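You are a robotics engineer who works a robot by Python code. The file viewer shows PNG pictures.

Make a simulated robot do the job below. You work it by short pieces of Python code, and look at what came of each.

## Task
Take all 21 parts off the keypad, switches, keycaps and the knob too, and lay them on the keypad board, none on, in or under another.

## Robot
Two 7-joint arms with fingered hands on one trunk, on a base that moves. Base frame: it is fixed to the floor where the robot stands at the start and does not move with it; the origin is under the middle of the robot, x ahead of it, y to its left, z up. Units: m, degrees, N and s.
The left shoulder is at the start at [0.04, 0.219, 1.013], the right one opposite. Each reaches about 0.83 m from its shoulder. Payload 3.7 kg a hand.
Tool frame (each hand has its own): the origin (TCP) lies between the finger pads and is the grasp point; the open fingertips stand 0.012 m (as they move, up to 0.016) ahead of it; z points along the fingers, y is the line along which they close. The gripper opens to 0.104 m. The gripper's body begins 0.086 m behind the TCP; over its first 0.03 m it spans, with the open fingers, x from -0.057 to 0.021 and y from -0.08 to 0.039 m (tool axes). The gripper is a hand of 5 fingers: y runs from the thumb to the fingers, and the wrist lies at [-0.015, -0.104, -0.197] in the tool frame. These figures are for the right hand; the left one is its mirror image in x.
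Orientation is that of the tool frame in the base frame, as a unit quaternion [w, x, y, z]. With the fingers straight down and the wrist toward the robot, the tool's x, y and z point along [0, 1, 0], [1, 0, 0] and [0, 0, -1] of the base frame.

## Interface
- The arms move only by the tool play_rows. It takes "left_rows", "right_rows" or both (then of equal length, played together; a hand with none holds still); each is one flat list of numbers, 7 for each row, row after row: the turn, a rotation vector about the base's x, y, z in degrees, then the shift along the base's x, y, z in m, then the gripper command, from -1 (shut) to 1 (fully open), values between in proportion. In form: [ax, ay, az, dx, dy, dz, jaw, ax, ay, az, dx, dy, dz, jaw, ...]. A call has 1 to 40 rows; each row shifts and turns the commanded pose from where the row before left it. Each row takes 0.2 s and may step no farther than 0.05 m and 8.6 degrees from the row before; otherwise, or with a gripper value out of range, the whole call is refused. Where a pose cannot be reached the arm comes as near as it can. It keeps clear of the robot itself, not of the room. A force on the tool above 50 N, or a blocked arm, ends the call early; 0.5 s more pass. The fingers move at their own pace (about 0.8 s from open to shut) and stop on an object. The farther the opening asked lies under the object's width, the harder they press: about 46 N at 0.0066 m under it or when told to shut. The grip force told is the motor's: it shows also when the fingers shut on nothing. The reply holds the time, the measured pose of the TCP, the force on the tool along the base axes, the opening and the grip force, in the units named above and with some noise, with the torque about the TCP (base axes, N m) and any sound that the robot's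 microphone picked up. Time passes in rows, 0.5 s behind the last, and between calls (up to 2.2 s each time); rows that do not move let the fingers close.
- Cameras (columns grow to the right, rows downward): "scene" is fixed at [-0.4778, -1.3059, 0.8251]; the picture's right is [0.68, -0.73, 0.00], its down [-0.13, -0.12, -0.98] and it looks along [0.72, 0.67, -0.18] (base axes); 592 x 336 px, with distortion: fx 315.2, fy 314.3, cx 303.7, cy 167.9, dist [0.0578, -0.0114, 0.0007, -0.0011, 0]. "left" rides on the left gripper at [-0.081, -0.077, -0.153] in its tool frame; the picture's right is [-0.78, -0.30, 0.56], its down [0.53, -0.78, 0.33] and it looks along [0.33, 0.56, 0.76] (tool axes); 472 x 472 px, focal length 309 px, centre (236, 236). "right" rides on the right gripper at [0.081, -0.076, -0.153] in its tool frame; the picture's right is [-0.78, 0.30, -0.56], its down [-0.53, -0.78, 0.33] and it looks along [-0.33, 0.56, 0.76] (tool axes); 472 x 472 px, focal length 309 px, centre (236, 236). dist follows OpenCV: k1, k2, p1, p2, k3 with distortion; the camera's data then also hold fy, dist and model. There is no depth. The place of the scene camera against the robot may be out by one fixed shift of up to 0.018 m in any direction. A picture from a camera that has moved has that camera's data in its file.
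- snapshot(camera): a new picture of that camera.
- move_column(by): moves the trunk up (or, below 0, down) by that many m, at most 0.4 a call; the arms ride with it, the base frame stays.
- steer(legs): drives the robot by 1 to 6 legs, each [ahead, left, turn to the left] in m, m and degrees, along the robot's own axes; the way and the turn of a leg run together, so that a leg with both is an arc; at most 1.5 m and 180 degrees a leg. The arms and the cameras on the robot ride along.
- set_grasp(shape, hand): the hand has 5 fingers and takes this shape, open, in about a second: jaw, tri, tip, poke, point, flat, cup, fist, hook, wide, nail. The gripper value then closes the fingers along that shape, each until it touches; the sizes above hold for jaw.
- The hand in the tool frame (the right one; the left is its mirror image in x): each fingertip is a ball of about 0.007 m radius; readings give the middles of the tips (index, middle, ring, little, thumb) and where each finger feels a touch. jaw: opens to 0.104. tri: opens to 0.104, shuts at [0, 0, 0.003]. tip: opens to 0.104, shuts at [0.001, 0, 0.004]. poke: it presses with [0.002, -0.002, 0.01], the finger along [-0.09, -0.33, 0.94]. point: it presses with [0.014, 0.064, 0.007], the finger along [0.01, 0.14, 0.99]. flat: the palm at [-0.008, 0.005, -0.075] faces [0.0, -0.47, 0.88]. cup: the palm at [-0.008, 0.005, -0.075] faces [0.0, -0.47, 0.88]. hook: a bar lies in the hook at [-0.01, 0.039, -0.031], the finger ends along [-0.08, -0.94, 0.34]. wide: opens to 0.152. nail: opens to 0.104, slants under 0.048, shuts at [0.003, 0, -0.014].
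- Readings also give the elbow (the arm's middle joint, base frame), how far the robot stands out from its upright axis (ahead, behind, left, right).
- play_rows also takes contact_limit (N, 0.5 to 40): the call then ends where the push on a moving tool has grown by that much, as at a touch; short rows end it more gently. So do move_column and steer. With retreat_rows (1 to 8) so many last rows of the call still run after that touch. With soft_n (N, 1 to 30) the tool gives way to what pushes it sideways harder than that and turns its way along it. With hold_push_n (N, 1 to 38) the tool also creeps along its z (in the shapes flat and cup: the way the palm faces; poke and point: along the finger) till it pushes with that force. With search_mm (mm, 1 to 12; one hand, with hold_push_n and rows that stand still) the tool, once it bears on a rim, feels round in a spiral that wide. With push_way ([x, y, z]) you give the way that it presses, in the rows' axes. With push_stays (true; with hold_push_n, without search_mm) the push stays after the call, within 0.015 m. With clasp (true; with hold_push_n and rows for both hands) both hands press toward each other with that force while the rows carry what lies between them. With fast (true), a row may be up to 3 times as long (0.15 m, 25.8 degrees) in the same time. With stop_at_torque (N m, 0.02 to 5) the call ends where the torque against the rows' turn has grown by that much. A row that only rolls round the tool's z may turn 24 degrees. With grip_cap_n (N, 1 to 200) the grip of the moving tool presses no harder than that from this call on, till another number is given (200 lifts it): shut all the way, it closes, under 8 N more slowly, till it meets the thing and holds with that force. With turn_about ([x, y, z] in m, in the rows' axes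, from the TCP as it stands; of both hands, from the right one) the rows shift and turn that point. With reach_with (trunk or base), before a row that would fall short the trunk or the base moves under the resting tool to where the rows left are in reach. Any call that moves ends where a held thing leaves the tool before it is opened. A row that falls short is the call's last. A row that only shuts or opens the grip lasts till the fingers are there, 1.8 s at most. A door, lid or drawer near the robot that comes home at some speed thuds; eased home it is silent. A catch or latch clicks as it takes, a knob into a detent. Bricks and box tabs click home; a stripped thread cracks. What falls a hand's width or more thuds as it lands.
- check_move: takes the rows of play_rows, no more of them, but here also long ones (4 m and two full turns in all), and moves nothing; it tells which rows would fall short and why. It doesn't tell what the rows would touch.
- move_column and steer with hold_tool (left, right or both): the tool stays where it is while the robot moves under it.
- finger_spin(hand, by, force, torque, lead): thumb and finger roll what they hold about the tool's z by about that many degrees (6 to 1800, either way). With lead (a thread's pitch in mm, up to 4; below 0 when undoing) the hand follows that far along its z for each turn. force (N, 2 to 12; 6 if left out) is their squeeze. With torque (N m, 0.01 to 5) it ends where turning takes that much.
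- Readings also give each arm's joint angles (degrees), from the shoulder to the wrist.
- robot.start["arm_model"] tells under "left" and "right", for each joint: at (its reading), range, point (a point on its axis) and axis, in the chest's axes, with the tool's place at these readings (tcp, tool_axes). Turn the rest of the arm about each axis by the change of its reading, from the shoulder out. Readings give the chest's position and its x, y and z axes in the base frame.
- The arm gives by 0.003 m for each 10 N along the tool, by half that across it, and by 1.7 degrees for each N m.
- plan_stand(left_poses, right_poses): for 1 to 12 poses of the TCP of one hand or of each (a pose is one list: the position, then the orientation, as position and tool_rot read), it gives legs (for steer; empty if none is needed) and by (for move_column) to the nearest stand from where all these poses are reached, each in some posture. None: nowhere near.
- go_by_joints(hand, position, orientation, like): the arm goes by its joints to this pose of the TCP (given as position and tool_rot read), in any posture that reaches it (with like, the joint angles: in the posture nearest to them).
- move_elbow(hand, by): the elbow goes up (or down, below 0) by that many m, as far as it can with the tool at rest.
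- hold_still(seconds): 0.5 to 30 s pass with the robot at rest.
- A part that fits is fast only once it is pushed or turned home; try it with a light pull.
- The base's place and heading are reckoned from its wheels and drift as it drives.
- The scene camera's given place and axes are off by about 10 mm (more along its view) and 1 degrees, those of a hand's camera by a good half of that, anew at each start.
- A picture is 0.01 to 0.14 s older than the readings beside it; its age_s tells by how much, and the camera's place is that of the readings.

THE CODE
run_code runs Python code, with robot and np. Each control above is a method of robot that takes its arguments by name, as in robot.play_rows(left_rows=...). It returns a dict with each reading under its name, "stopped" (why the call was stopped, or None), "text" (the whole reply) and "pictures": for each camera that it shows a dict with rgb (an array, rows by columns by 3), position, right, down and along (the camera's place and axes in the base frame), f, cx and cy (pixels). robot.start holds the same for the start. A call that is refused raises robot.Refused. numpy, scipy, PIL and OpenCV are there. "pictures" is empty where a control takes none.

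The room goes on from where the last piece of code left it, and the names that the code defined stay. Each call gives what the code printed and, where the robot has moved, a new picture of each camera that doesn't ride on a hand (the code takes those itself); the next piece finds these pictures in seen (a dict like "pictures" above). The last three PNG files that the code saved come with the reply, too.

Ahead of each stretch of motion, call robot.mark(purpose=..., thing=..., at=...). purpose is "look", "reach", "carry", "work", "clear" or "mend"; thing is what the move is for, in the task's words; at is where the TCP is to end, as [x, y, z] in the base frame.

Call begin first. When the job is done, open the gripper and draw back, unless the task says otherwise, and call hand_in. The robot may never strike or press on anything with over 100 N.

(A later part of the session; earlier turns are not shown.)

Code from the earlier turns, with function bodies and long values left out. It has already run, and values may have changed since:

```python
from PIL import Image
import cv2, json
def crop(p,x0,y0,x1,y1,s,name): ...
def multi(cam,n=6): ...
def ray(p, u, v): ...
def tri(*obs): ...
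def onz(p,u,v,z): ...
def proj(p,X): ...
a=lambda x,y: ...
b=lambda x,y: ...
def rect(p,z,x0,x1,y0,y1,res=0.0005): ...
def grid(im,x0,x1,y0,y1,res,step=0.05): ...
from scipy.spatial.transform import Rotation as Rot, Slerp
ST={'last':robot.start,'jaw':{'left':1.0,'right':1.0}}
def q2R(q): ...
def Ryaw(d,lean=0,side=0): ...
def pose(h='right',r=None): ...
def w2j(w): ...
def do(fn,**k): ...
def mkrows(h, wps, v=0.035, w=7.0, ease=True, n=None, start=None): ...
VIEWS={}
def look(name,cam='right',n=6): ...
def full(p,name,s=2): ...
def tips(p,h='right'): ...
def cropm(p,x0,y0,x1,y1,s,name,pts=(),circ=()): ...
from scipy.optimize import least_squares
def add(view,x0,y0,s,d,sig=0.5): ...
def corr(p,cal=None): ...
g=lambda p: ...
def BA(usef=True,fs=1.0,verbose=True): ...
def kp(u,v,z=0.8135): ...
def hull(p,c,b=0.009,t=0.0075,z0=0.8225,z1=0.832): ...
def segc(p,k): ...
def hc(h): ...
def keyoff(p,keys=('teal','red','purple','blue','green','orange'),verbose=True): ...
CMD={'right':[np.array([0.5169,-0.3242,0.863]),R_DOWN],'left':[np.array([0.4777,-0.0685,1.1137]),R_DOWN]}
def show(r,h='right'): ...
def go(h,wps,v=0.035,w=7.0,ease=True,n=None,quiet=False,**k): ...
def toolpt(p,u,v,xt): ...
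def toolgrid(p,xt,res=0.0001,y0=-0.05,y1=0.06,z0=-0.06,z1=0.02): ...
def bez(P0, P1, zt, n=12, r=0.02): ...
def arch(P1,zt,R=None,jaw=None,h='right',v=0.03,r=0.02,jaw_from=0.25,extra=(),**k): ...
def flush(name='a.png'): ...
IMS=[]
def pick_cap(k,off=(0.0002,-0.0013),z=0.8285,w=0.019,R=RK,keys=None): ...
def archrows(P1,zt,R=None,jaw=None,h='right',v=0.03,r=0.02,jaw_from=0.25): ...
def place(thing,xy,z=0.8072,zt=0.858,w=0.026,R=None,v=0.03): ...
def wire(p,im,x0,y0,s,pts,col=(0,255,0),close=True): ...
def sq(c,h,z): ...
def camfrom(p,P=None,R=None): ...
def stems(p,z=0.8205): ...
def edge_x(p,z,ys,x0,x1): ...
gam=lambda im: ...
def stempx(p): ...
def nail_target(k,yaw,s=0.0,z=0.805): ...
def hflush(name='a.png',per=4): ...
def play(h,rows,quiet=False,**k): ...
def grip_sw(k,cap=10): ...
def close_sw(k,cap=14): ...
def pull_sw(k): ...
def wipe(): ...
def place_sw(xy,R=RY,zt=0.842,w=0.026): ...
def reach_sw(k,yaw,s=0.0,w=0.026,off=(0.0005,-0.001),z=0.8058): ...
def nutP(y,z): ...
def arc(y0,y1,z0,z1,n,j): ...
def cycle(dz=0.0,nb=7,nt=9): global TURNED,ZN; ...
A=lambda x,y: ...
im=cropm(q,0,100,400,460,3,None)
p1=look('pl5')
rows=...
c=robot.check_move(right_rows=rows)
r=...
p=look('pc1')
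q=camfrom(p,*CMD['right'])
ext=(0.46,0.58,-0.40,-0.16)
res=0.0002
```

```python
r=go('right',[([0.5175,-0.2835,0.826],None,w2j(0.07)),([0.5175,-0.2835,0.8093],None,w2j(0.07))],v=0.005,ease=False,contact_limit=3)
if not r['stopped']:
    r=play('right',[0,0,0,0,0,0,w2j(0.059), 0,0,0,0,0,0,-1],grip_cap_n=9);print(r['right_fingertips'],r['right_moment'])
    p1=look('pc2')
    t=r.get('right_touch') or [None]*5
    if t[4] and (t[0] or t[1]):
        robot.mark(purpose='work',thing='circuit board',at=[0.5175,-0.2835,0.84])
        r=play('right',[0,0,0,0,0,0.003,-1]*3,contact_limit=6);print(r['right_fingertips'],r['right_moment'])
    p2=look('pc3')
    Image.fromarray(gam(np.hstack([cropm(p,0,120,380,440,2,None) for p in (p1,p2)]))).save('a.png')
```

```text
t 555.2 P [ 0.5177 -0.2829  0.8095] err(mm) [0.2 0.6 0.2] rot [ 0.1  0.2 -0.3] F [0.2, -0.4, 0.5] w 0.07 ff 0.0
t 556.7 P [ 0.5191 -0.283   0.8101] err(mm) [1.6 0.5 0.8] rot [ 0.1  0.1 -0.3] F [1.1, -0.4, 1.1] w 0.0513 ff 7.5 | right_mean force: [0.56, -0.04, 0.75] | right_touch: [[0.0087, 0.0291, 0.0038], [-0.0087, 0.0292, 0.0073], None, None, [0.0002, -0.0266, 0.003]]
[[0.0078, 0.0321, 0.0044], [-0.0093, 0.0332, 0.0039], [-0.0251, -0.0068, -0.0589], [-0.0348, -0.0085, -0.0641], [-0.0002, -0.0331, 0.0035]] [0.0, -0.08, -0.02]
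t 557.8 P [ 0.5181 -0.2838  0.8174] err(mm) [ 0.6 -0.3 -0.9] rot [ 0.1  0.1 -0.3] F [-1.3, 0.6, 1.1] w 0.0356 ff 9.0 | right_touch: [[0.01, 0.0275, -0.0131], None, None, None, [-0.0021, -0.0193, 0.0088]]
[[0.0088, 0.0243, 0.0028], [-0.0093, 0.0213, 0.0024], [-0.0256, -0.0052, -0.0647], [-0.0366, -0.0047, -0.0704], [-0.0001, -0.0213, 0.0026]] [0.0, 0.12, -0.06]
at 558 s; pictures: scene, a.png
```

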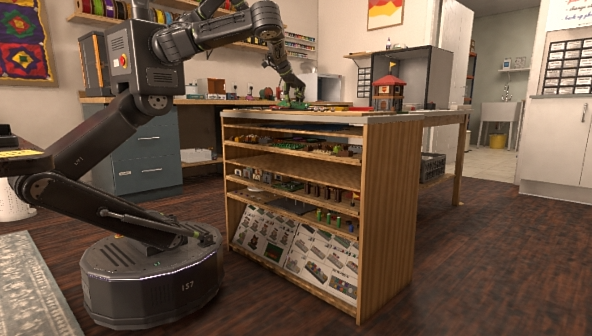

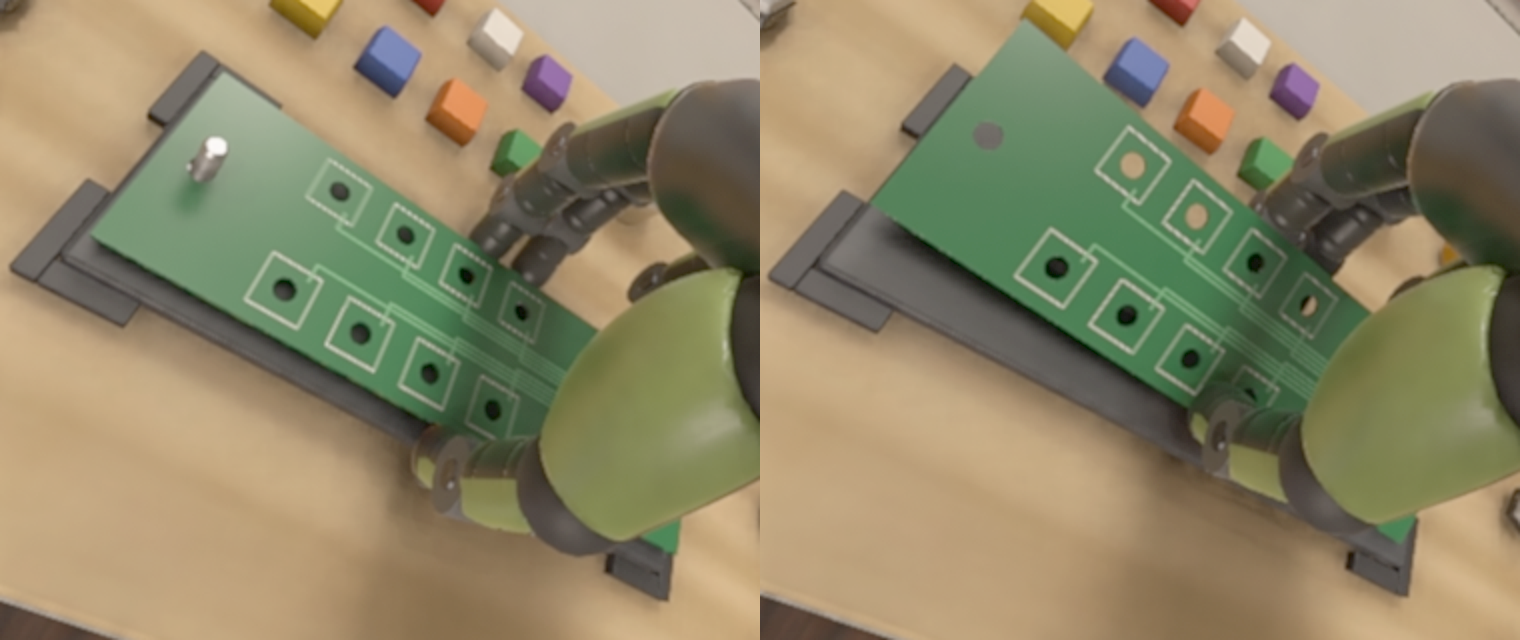

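```python
p=look('pc4');q=camfrom(p)
def pcbfit(q,pts,x0):
    M=np.array([m for m,_ in pts]);U=np.array([u for _,u in pts],float)
    f=lambda x:(proj(q,Rot.from_rotvec(x[3:]).apply(M)+x[:3])-U).ravel()
    s=least_squares(f,x0,x_scale=[1e-3]*3+[1e-2]*3);print('c',s.x[:3],'rot',np.degrees(s.x[3:]),'rms',np.sqrt(np.mean(s.fun**2)));return s.x
U=lambda x,y:(x/2,120+y/2)
pts2=[((0.016,0.0528,0),U(340,191)),((0.016,0.0308,0),U(405,235)),((0.016,0.0088,0),U(465,275)),((0.016,-0.0132,0),U(521,313)),((-0.016,0.0528,0),U(284,290)),((-0.016,0.0308,0),U(360,333)),((-0.016,0.0088,0),U(429,373)),((-0.016,-0.0132,0),U(493,410))]
x2=pcbfit(camfrom(VIEWS['pc2']),pts2,[0.517,-0.28,0.806,0,0,0])
q2=camfrom(VIEWS['pc2']);print([Rot.from_rotvec(x2[3:]).inv().apply(onz(q2,*U(*c),x2[2])-x2[:3]) for c in ((222,71),(94,238),(672,553))])
pts3=[((0.016,0.0528,0),U(372,165)),((0.016,0.0308,0),U(436,215)),((0.016,0.0088,0),U(495,262)),((0.016,-0.0132,0),U(549,303)),((-0.016,0.0528,0),U(296,268)),((-0.016,0.0308,0),U(367,315)),((-0.016,0.0088,0),U(430,359)),((0,0.0838,0),U(228,135)),((0.027,0.093,0),U(264,20)),((-0.027,0.093,0),U(111,207)),((-0.027,-0.093,0),U(639,540))]
x3=pcbfit(camfrom(VIEWS['pc3']),pts3,[0.517,-0.28,0.816,0,-0.4,0])
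for m in ((0,0.0838,0),(0,-0.0838,0),(-0.027,0,0),(0.027,0,0),(-0.027,0.093,0),(-0.027,-0.093,0)): print(m,Rot.from_rotvec(x3[3:]).apply(m)+x3[:3])
Image.fromarray(gam(cropm(p,30,110,380,440,3.5,None))).save('a.png')
S=multi('scene');crop(S,255,85,325,120,16,'b.png')
Lp=multi('left');Lp['cam']='left';crop(Lp,340,150,472,320,6,'c.png')
```

```text
c [ 0.5173 -0.2791  0.8104] rot [ 0.5738  0.4303 -0.386 ] rms 0.21858418632814589
[array([ 0.0273,  0.0939, -0.0007]), array([-0.0269,  0.0924, -0.0011]), array([-0.0271, -0.0896,  0.0007])]
c [ 0.5192 -0.2804  0.822 ] rot [  4.4636 -26.4364  -2.7293] rms 0.351979885640056
(0, 0.0838, 0) [ 0.5216 -0.1969  0.8292]
(0, -0.0838, 0) [ 0.5169 -0.3638  0.8148]
(-0.027, 0, 0) [ 0.4951 -0.2787  0.8101]
(0.027, 0, 0) [ 0.5434 -0.2821  0.834 ]
(-0.027, 0.093, 0) [ 0.4977 -0.186   0.8181]
(-0.027, -0.093, 0) [ 0.4924 -0.3713  0.8021]
at 558 s; pictures: a.png, b.png, c.png
```

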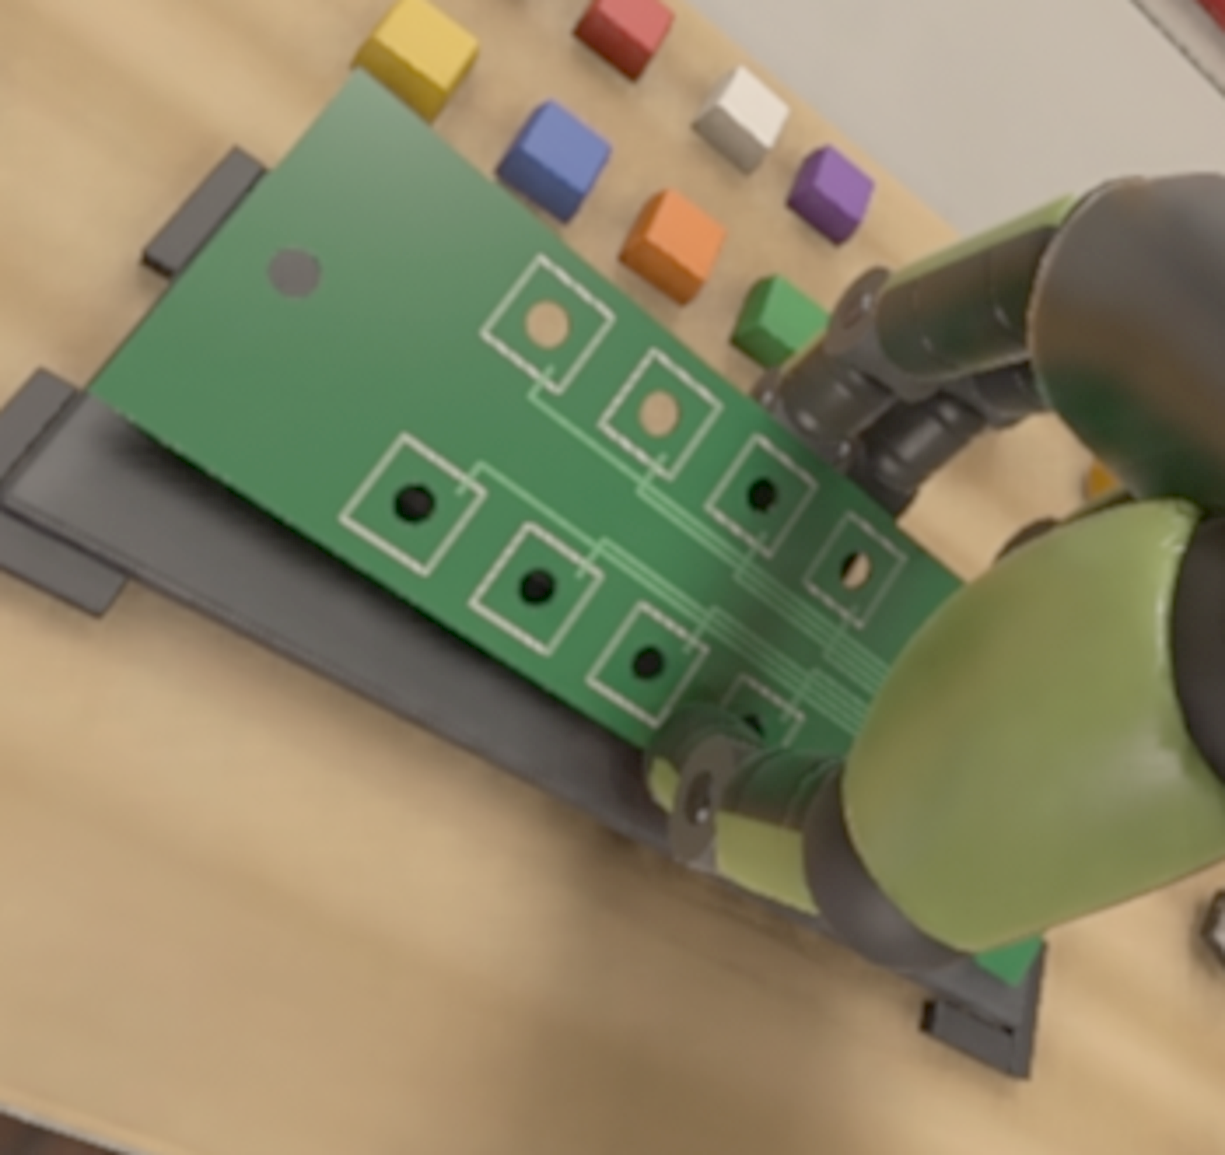

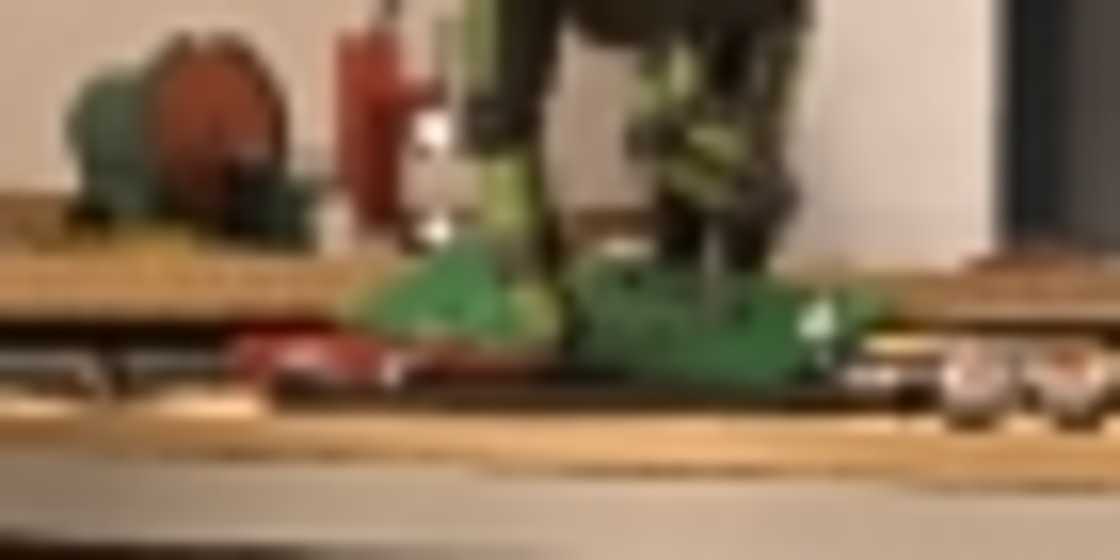

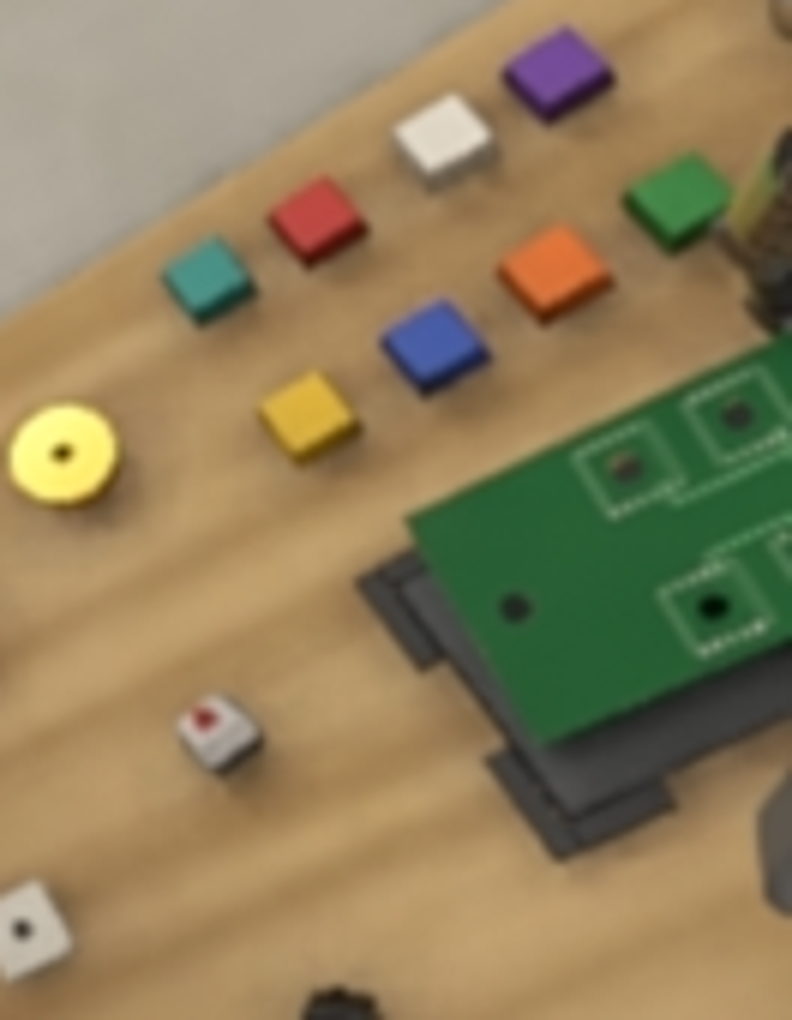

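```python
robot.mark(purpose='mend',thing='circuit board',at=[0.5175,-0.2835,0.814])
rows=[]
for w_,dz in ((0.043,-0.001),(0.048,-0.001),(0.053,-0.001),(0.058,-0.001),(0.064,0),(0.072,0)): rows+=[0,0,0,0,0,dz,w2j(w_)]
r=play('right',rows)
p=look('pc5');Image.fromarray(gam(cropm(p,0,110,380,440,3,None))).save('a.png')
```

```text
t 560.1 P [ 0.5187 -0.2839  0.8139] err(mm) [ 1.2 -0.4 -0.4] rot [ 0.1  0.1 -0.3] F [-0.8, -0.1, -0.4] w 0.0703 ff 0.0 | right_mean force: [-0.43, 0.01, -0.34]
at 560 s; pictures: scene, a.png
```

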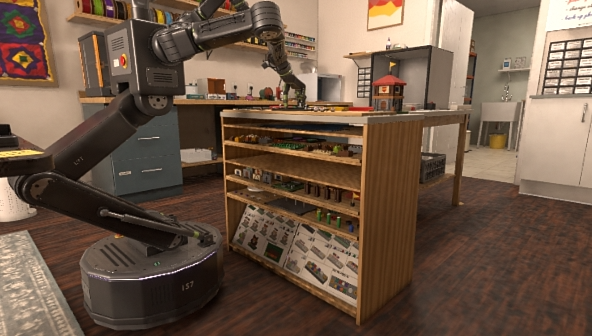

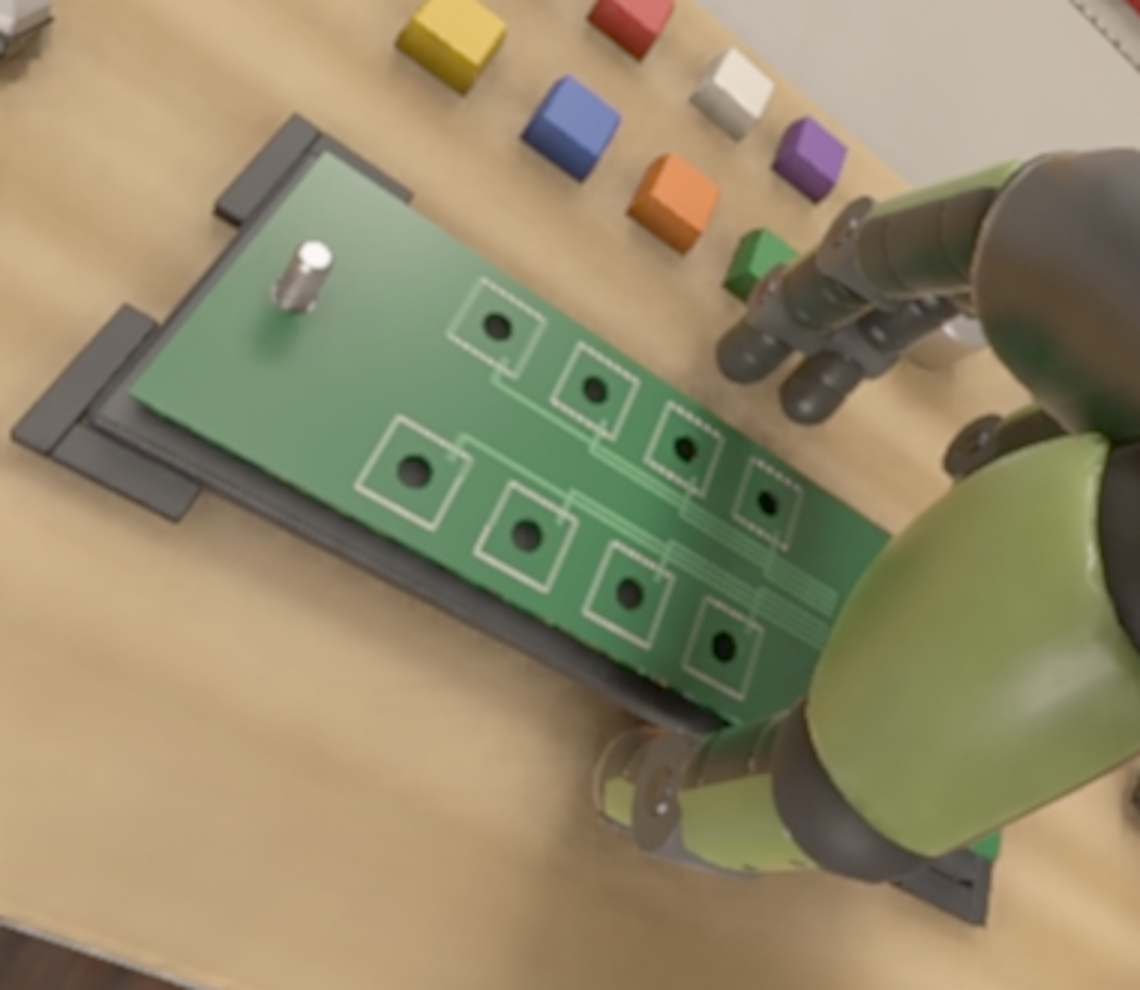

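```python
RP=Ryaw(-75.5);SH=np.array([0.5168,-0.3256,0.8075]);T=SH-RP.apply([0.0027,-0.0006,0])
rows=mkrows('right',[([0.5175,-0.2835,0.838],None,None),([0.517,-0.29,0.848],Ryaw(-12),None),(np.r_[T[:2],0.85],RP,None)],0.02,7,start=tuple(CMD['right']))
rows2=mkrows('right',[(T,RP,None),(np.r_[T[:2],0.85],RP,None),([0.61,-0.606,0.85],RP,None),([0.61,-0.606,0.795],RP,None)],0.05,8,ease=False,start=(np.r_[T[:2],0.85],RP))
c=robot.check_move(right_rows=rows+rows2);print(c['text'][:300])
if 'every row' in c['text']:
    robot.mark(purpose='reach',thing='circuit board',at=[float(t) for t in T])
    r=play('right',rows)
    r=do('set_grasp',shape='nail',hand='right');ST['jaw']['right']=1.0
    r=play('right',[0,0,0,0,0,-0.004,w2j(0.017)]*3+[0,0,0,0,0,-0.006,w2j(0.017)]*2);print(r['right_fingertips'],r['right_joint angles'])
```

```text
every row is in reach
right fingertips at the last pose, as now bent (base frame): [[0.63, -0.645, 0.79], [0.613, -0.649, 0.79], [0.585, -0.605, 0.849], [0.574, -0.607, 0.856], [0.599, -0.563, 0.791]]
t 563.9 P [ 0.5149 -0.3257  0.8483] err(mm) [ 0.6  1.2 -1.7] rot [  0.1   0.3 -75.1] F [0.3, -0.2, 0.0] w 0.0704 ff 0.1
t 566.4 P [ 0.5149 -0.326   0.8266] err(mm) [0.6 0.9 0.6] rot [  0.    0.3 -75.1] F [0.0, 0.3, 0.2] w 0.0218 ff 1.2
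[[0.0035, 0.0164, -0.0136], [-0.01, -0.0037, -0.0476], [-0.0254, -0.0079, -0.0552], [-0.0361, -0.0084, -0.0621], [0.0024, -0.0175, -0.0153]] [112.9, 43.6, -120.1, 97.7, -105.5, 95.8, -54.5]
at 566 s; pictures: scene
```

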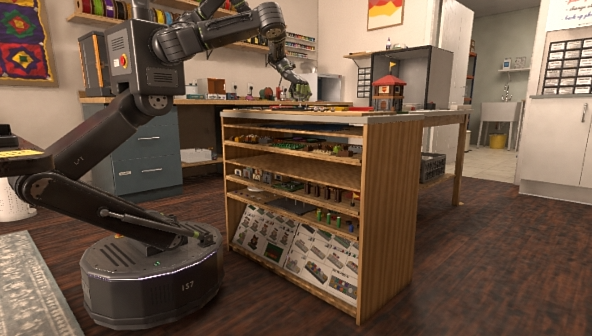

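```python
p=look('pc6');q=camfrom(p,*CMD['right'])
Image.fromarray(gam(cropm(q,160,200,320,380,6,None,pts=[np.r_[SH[:2],0.8275],np.r_[SH[:2],0.812],[0.5167,-0.3634,0.821]]))).save('a.png')
```

```text
at 566 s; pictures: a.png
```

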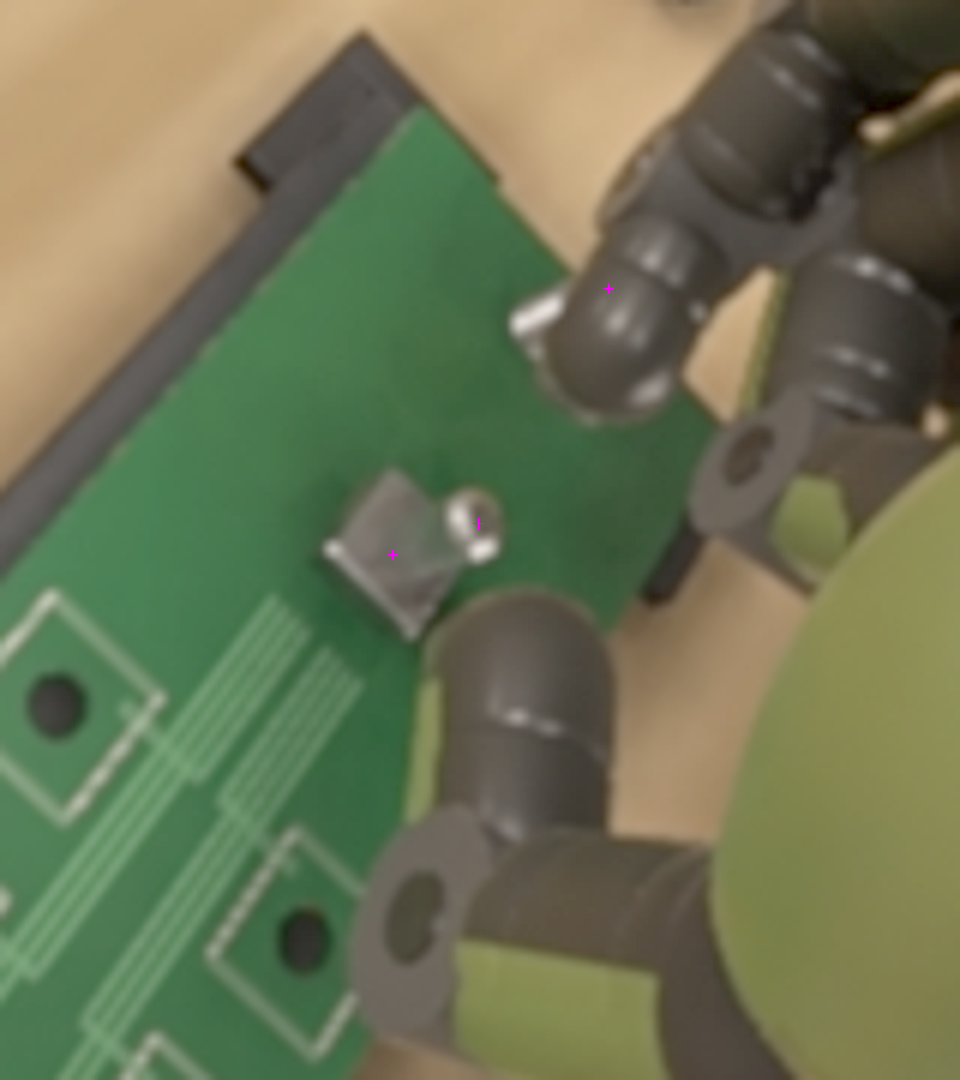

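```python
r=go('right',[(np.r_[T[:2],0.8075],None,None)],v=0.005,ease=False,contact_limit=2.5)
IMS.append(gam(cropm(look('pc7',n=3),120,200,330,420,2.5,None)))
if pose()[0][2]<0.8105:
    r=play('right',[0,0,0,0,0,0,-1],grip_cap_n=12);print(r['right_fingertips'],r['right_moment'])
    IMS.append(gam(cropm(look('pc8',n=3),120,200,330,420,2.5,None)))
    t=r.get('right_touch') or [None]*5
    if t[4] and t[0]:
        robot.mark(purpose='work',thing='circuit board',at=[float(T[0]),float(T[1]),0.84])
        r=play('right',[0,0,0,0,0,0.003,-1]*3,contact_limit=5);print(r['right_fingertips'],r['right_moment'])
        IMS.append(gam(cropm(look('pc9',n=3),120,200,330,420,2.5,None)))
hflush();S=multi('scene');crop(S,255,85,325,120,14,'b.png')
Lp=multi('left');Lp['cam']='left';crop(Lp,340,150,472,320,5,'c.png')
```

```text
t 568.0 P [ 0.5155 -0.3264  0.8091] err(mm) [1.2 0.5 0. ] rot [  0.    0.2 -74.9] F [1.9, 0.7, 0.4] w 0.0172 ff 0.0 STOP: stopped in row 4 (right hand): the force on the tool changed by as much as was asked; the commanded pose now l | right_touch: [[-0.0039, 0.034, -0.0174], None, None, None, None]
t 569.5 P [ 0.5162 -0.3261  0.8092] err(mm) [1.9 0.8 0.1] rot [  0.1   0.3 -75.1] F [0.7, -1.0, -0.2] w 0.0013 ff 10.3 | right_mean force: [0.33, -0.57, 0.15] | right_touch: [[0.0041, 0.0012, -0.0084], None, None, None, [0.003, -0.0041, -0.0165]]
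[[0.0078, 0.0064, -0.0132], [-0.0089, -0.0042, -0.0524], [-0.025, -0.007, -0.0603], [-0.0363, -0.0073, -0.0657], [0.0026, -0.0093, -0.0158]] [-0.06, -0.03, -0.06]
t 570.5 P [ 0.5145 -0.3276  0.8172] err(mm) [ 0.2 -0.7 -0.9] rot [  0.    0.2 -75.1] F [0.0, -1.8, -0.9] w 0.0007 ff 12.0 | right_touch: [[0.0048, 0.0012, -0.0091], None, None, None, [0.0026, -0.0052, -0.0158]]
[[0.0057, 0.0057, -0.0137], [-0.0092, -0.0025, -0.0589], [-0.0248, -0.0049, -0.065], [-0.0374, -0.0051, -0.0711], [0.0026, -0.0093, -0.0158]] [-0.06, -0.01, -0.04]
at 571 s; pictures: scene, a.png, b.png, c.png
```

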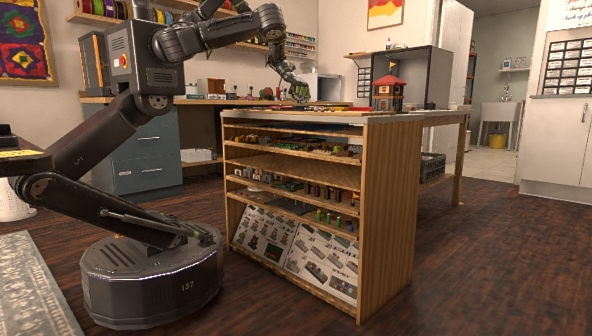

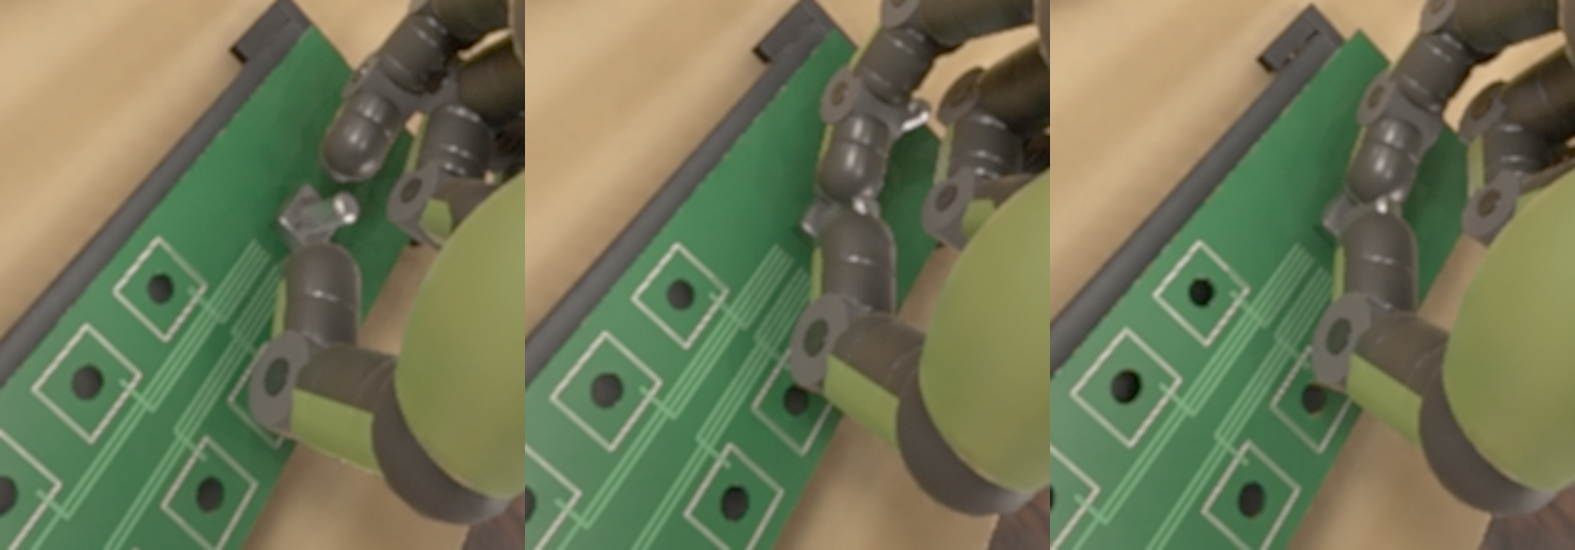

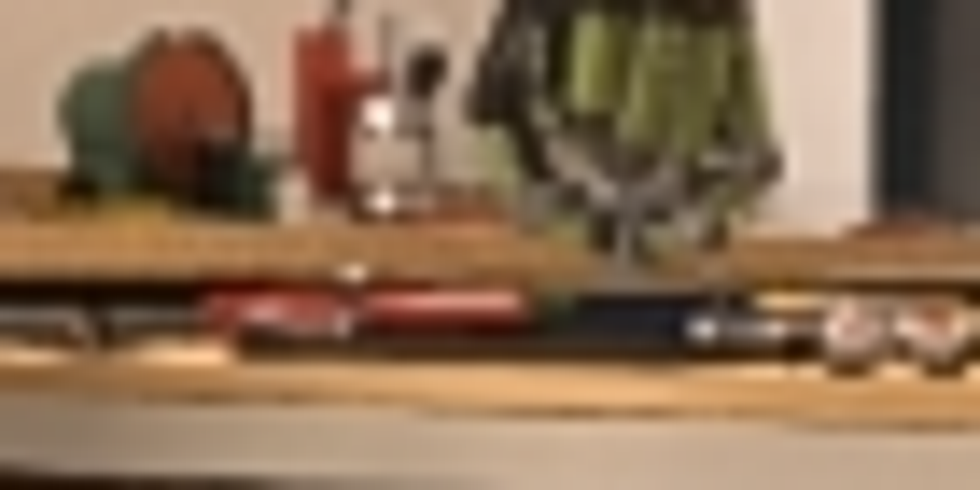

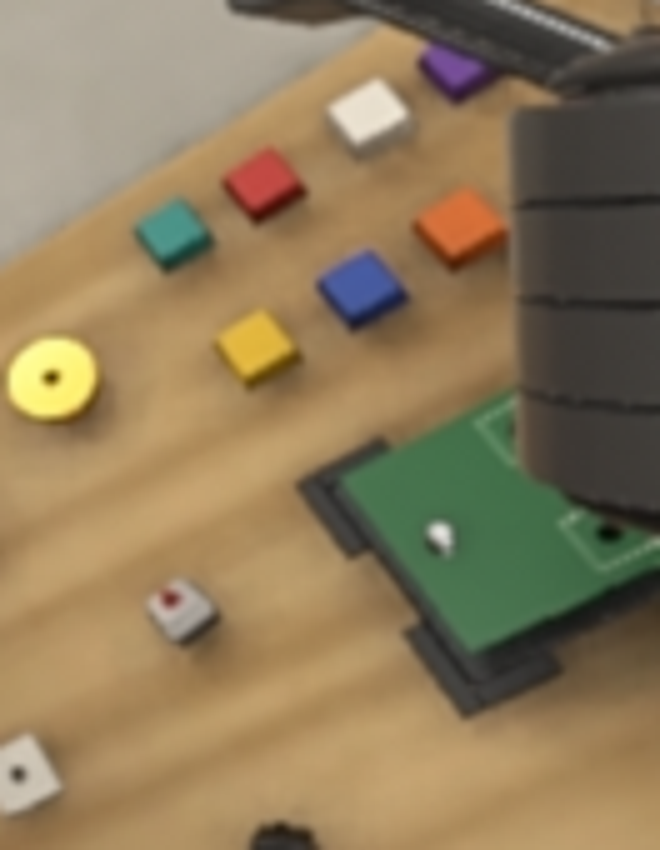

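```python
r=play('right',[0,0,0,0,0,0.004,-1]*2+[0,0,0,0,0,0.005,-1]*4,contact_limit=5);print(r['right_fingertips'],r['right_moment'])
p=look('pc10');Image.fromarray(gam(cropm(p,60,170,330,472,3.5,None))).save('a.png')
S=multi('scene');crop(S,255,85,325,120,14,'b.png')
Lp=multi('left');Lp['cam']='left';crop(Lp,340,150,472,320,5,'c.png')
```

```text
t 572.2 P [ 0.5158 -0.3265  0.8463] err(mm) [1.5 0.4 0.2] rot [  0.1   0.3 -75.1] F [0.0, 0.1, 0.2] w 0.0012 ff 11.4 | right_touch: [[0.0025, 0.0011, -0.0096], None, None, None, [0.0041, -0.0044, -0.0134]]
[[0.004, 0.0053, -0.014], [-0.0092, -0.0025, -0.0589], [-0.0245, -0.0043, -0.0646], [-0.0374, -0.0051, -0.0711], [0.0045, -0.0107, -0.0153]] [0.0, 0.05, -0.02]
at 572 s; pictures: scene, a.png, b.png, c.png
```

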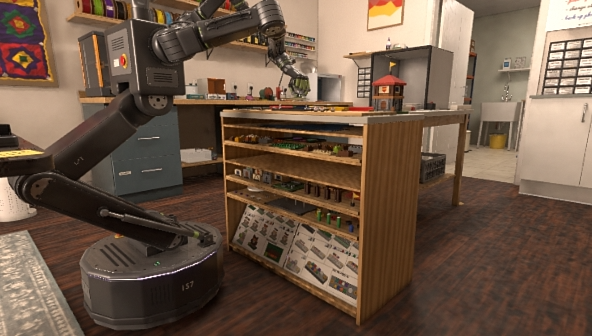

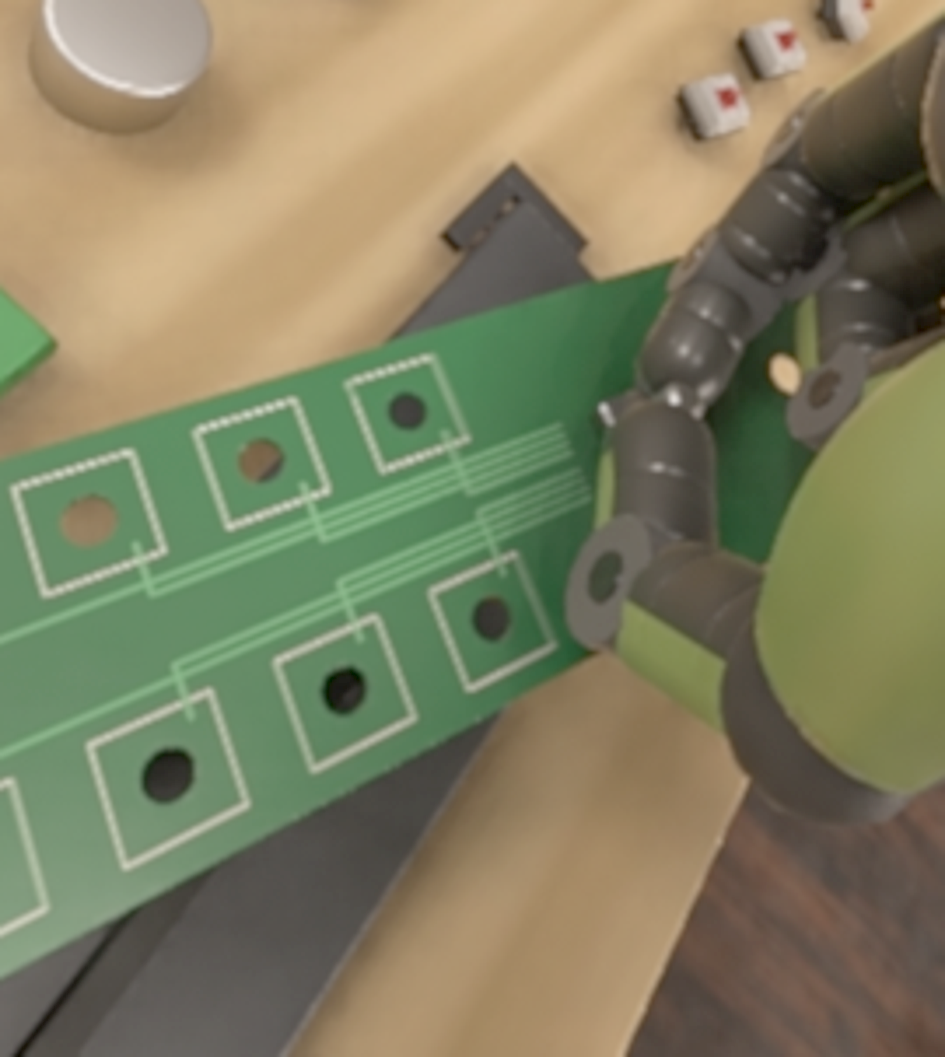

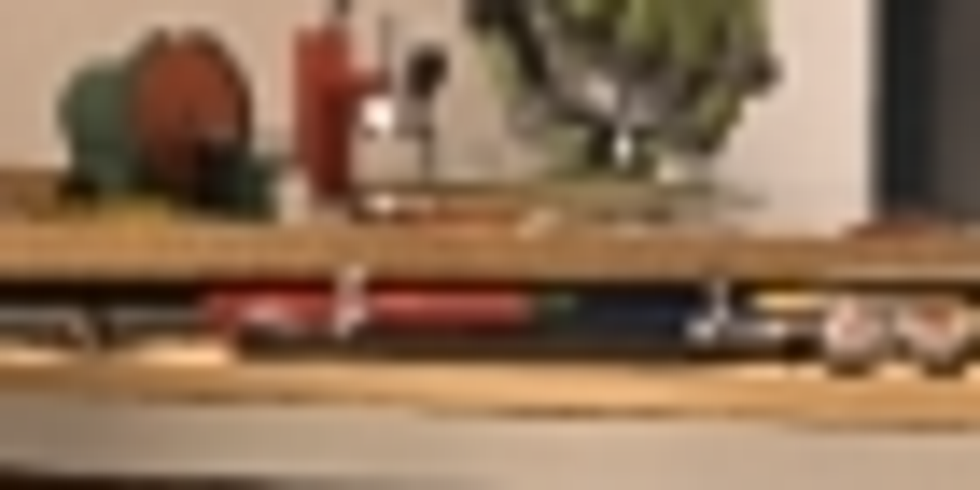

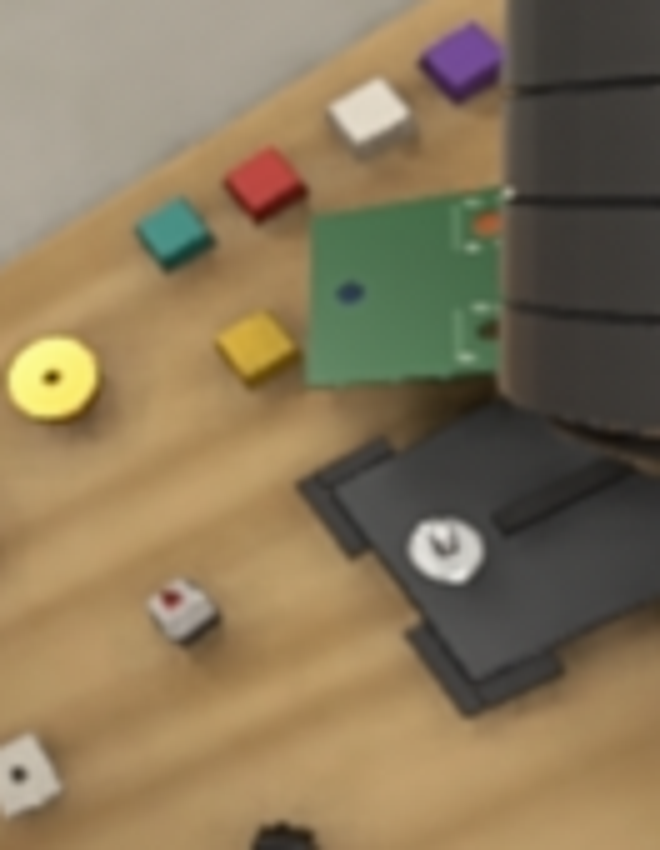

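```python
pa=VIEWS['pc10'];p=look('pc11')
print('change',np.abs(p['rgb'].astype(float)-pa['rgb']).mean(),cv2.phaseCorrelate(g(pa)[290:440,60:210],g(p)[290:440,60:210]))
U=lambda x,y:(60+x/3.5,170+y/3.5)
pts=[((0.016,0.0308,0),U(89,520)),((0.016,0.0088,0),U(260,460)),((0.016,-0.0132,0),U(407,412)),((-0.016,0.0308,0),U(168,775)),((-0.016,0.0088,0),U(343,690)),((-0.016,-0.0132,0),U(491,619)),((0,-0.0838,0),U(785,372))]
x4=pcbfit(camfrom(pa),pts,[0.54,-0.285,0.847,0,0,-0.5])
Rb=Rot.from_rotvec(x4[3:]);print('shaft base',Rb.apply([0,-0.046,0])+x4[:3],'ends',Rb.apply([0,0.093,0])+x4[:3],Rb.apply([0,-0.093,0])+x4[:3],Rb.as_euler('zxy',degrees=True))
U=lambda x,y:(120+x/2.5,200+y/2.5)
x5=pcbfit(camfrom(VIEWS['pc8']),[((0.016,0.0088,0),U(81,389)),((0.016,-0.0132,0),U(155,295)),((-0.016,0.0088,0),U(209,502)),((-0.016,-0.0132,0),U(271,399)),((0.027,-0.093,0),U(310,28))],[0.517,-0.28,0.808,0,0,0])
Image.fromarray(gam(cropm(p,60,170,330,472,3.5,None))).save('a.png')
```

```text
change 1.0917121516805515 ((-0.0008493181173747644, 0.01111730052768678), 0.9889970476786295)
c [ 0.5378 -0.2815  0.8432] rot [ -1.5293   8.7463 -29.1254] rms 0.2469721822474863
shaft base [ 0.5156 -0.3217  0.8461] ends [ 0.5827 -0.2002  0.8373] [ 0.4929 -0.3627  0.8491] [-29.1285   0.7129   8.7547]
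c [ 0.5183 -0.276   0.8099] rot [-0.5326  4.7362 -0.3639] rms 0.12795036862768305
at 572 s; pictures: a.png
```

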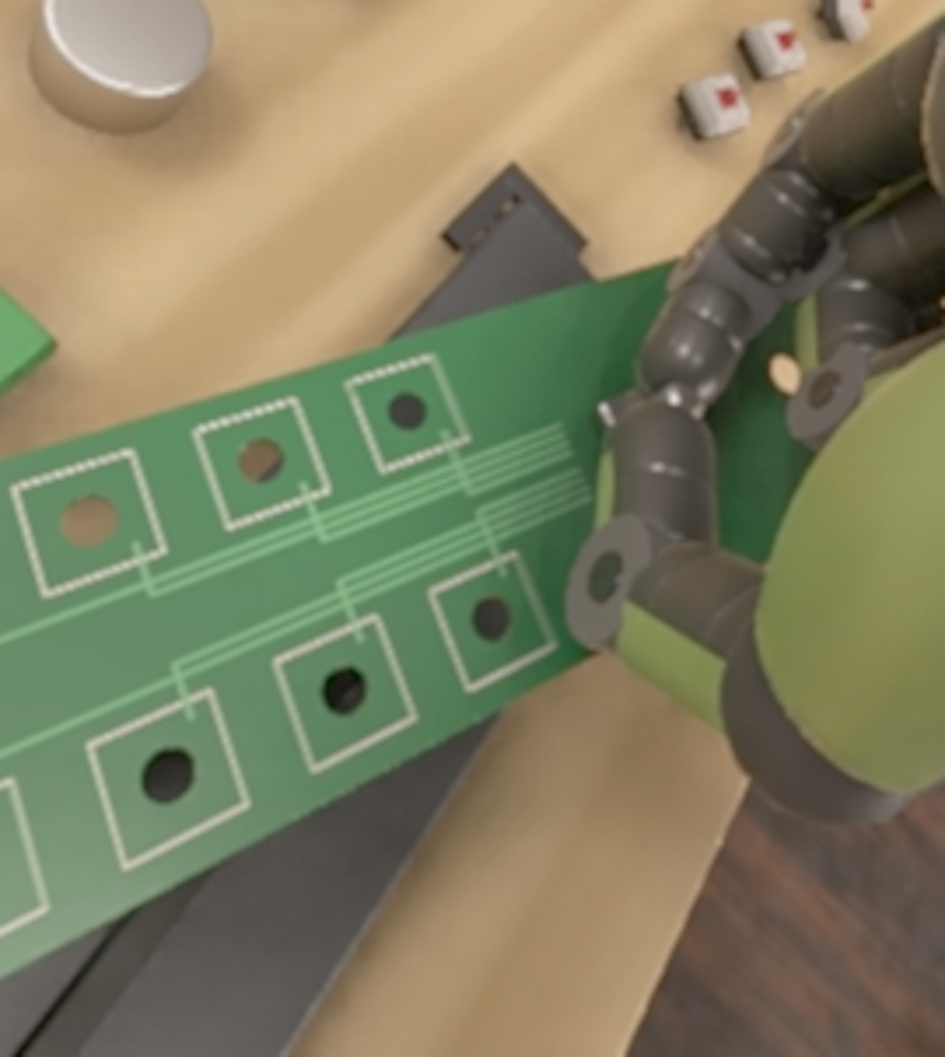

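```python
RQ=Rot.from_rotvec([1.5,-2.5,0],degrees=True)*Ryaw(-47)
T=np.array([0.611,-0.606,0.822])-RQ.apply([0.0035,-0.002,0]);T[2]=0.822
robot.mark(purpose='carry',thing='circuit board',at=[float(T[0]),float(T[1]),0.803])
rows=archrows(T,0.85,R=RQ,v=0.02)
c=robot.check_move(right_rows=rows+[0,0,0,0,0,-0.022,-1]);print(len(rows)//7,c['text'][:200])
if 'every row' in c['text']: r=play('right',rows);print(r['right_fingertips'])
p=look('pc12');q=camfrom(p)
im=cropm(q,0,120,400,472,3,None)
for y in (-0.495,-0.625): wire(q,im,0,120,3,[[0.593,y,0.7995],[0.629,y,0.7995]],close=False)
Image.fromarray(gam(im)).save('a.png')
```

```text
22 every row is in reach
right fingertips at the last pose, as now bent (base frame): [[0.616, -0.611, 0.814], [0.6, -0.616, 0.858], [0.587, -0.626, 0.864], [0.577, -0.633, 0.869], [0.605, -0.599, 0.815]
t 577.1 P [ 0.6099 -0.6107  0.8213] err(mm) [ 0.1 -0.9 -0.7] rot [  2.8  -1.8 -46.9] F [-0.2, 0.7, -0.6] w 0.0007 ff 12.4 | right_touch: [[0.003, 0.0012, -0.0116], None, None, None, [0.003, -0.0046, -0.0125]]
[[0.0045, 0.006, -0.0141], [-0.0092, -0.0025, -0.0589], [-0.0245, -0.0043, -0.0646], [-0.0374, -0.0051, -0.0711], [0.0039, -0.0113, -0.0148]]
at 577 s; pictures: scene, a.png
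```

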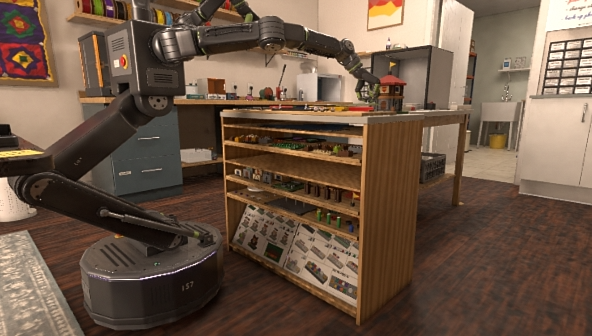

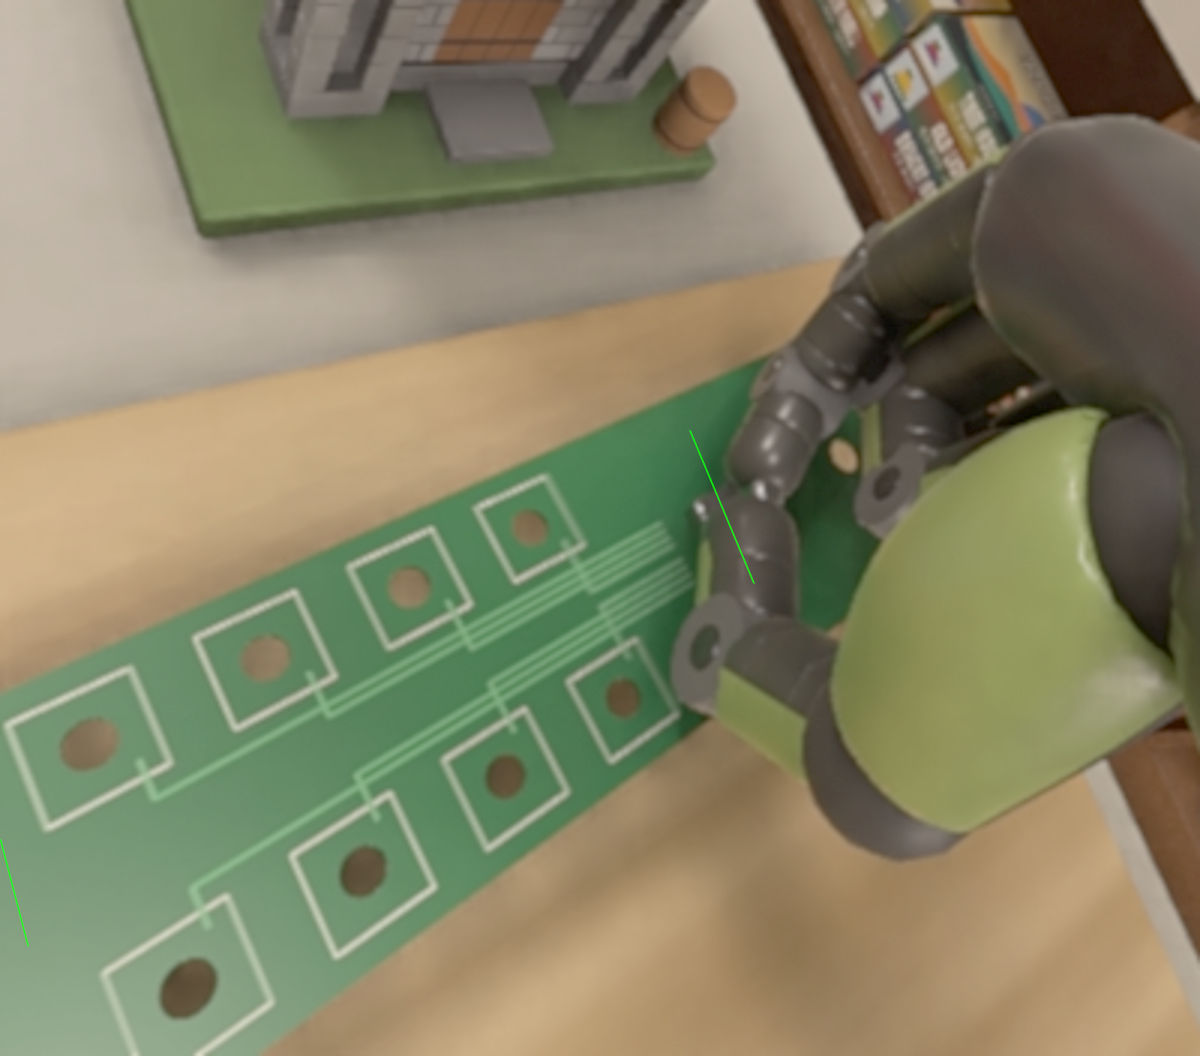

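```python
p=look('pc13')
crop(p,0,0,472,472,2.2,'a.png')
pl=multi('left'); crop(pl,0,0,472,472,2.2,'b.png')
ps=multi('scene'); crop(ps,250,90,480,240,5,'c.png')
print(ST['last']['text'])
```

```text
t: 577.1
left_position: [0.4773, -0.0696, 1.1131]
left_tool_rot: [-0.001, 0.707, 0.707, -0.001]
left_force: [-0.2, 0.8, 0.2]
left_moment: [-0.04, 0.0, -0.02]
left_grip_width: 0.1035
left_finger_force: 0.2
left_shape: jaw
left_fingertips: [[-0.0055, 0.0581, 0.0027], [0.0103, 0.0591, 0.0042], [0.0276, 0.0609, 0.0005], [0.0432, 0.0572, -0.0189], [0.0, -0.0589, 0.0019]]
left_joint angles: [120.6, 0.4, -71.5, 69.8, 77.3, -104.9, 66.8]
left_elbow: [0.3092, 0.2038, 1.1777]
right_position: [0.6099, -0.6107, 0.8213]
right_tool_rot: [-0.006, 0.93, 0.367, 0.027]
right_force: [-0.2, 0.7, -0.6]
right_moment: [0.01, 0.01, 0.02]
right_grip_width: 0.0007
right_finger_force: 12.4
right_shape: nail
right_fingertips: [[0.0045, 0.006, -0.0141], [-0.0092, -0.0025, -0.0589], [-0.0245, -0.0043, -0.0646], [-0.0374, -0.0051, -0.0711], [0.0039, -0.0113, -0.0148]]
right_touch: [[0.003, 0.0012, -0.0116], -, -, -, [0.003, -0.0046, -0.0125]]
right_joint angles: [102.3, 54.5, -115.7, 44.9, -97.2, 52.8, -135.2]
right_elbow: [0.2382, -0.4654, 1.0463]
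right joints allow a turn about the tool's z of: [30.0, -20.0]
trunk travel left (down, up): [-0.249, 0.222]
robot x, y, heading: [-0.0017, 0.0004, -0.1]
stands out: [0.651, 0.42, 0.276, 0.672]
chest position: [0.0017, -0.0017, 1.0086]
chest axes: [[1.0, 0.0, -0.002], [0.0, 1.0, 0.0026], [0.002, -0.0026, 1.0]]
at 577 s; pictures: a.png, b.png, c.png
```

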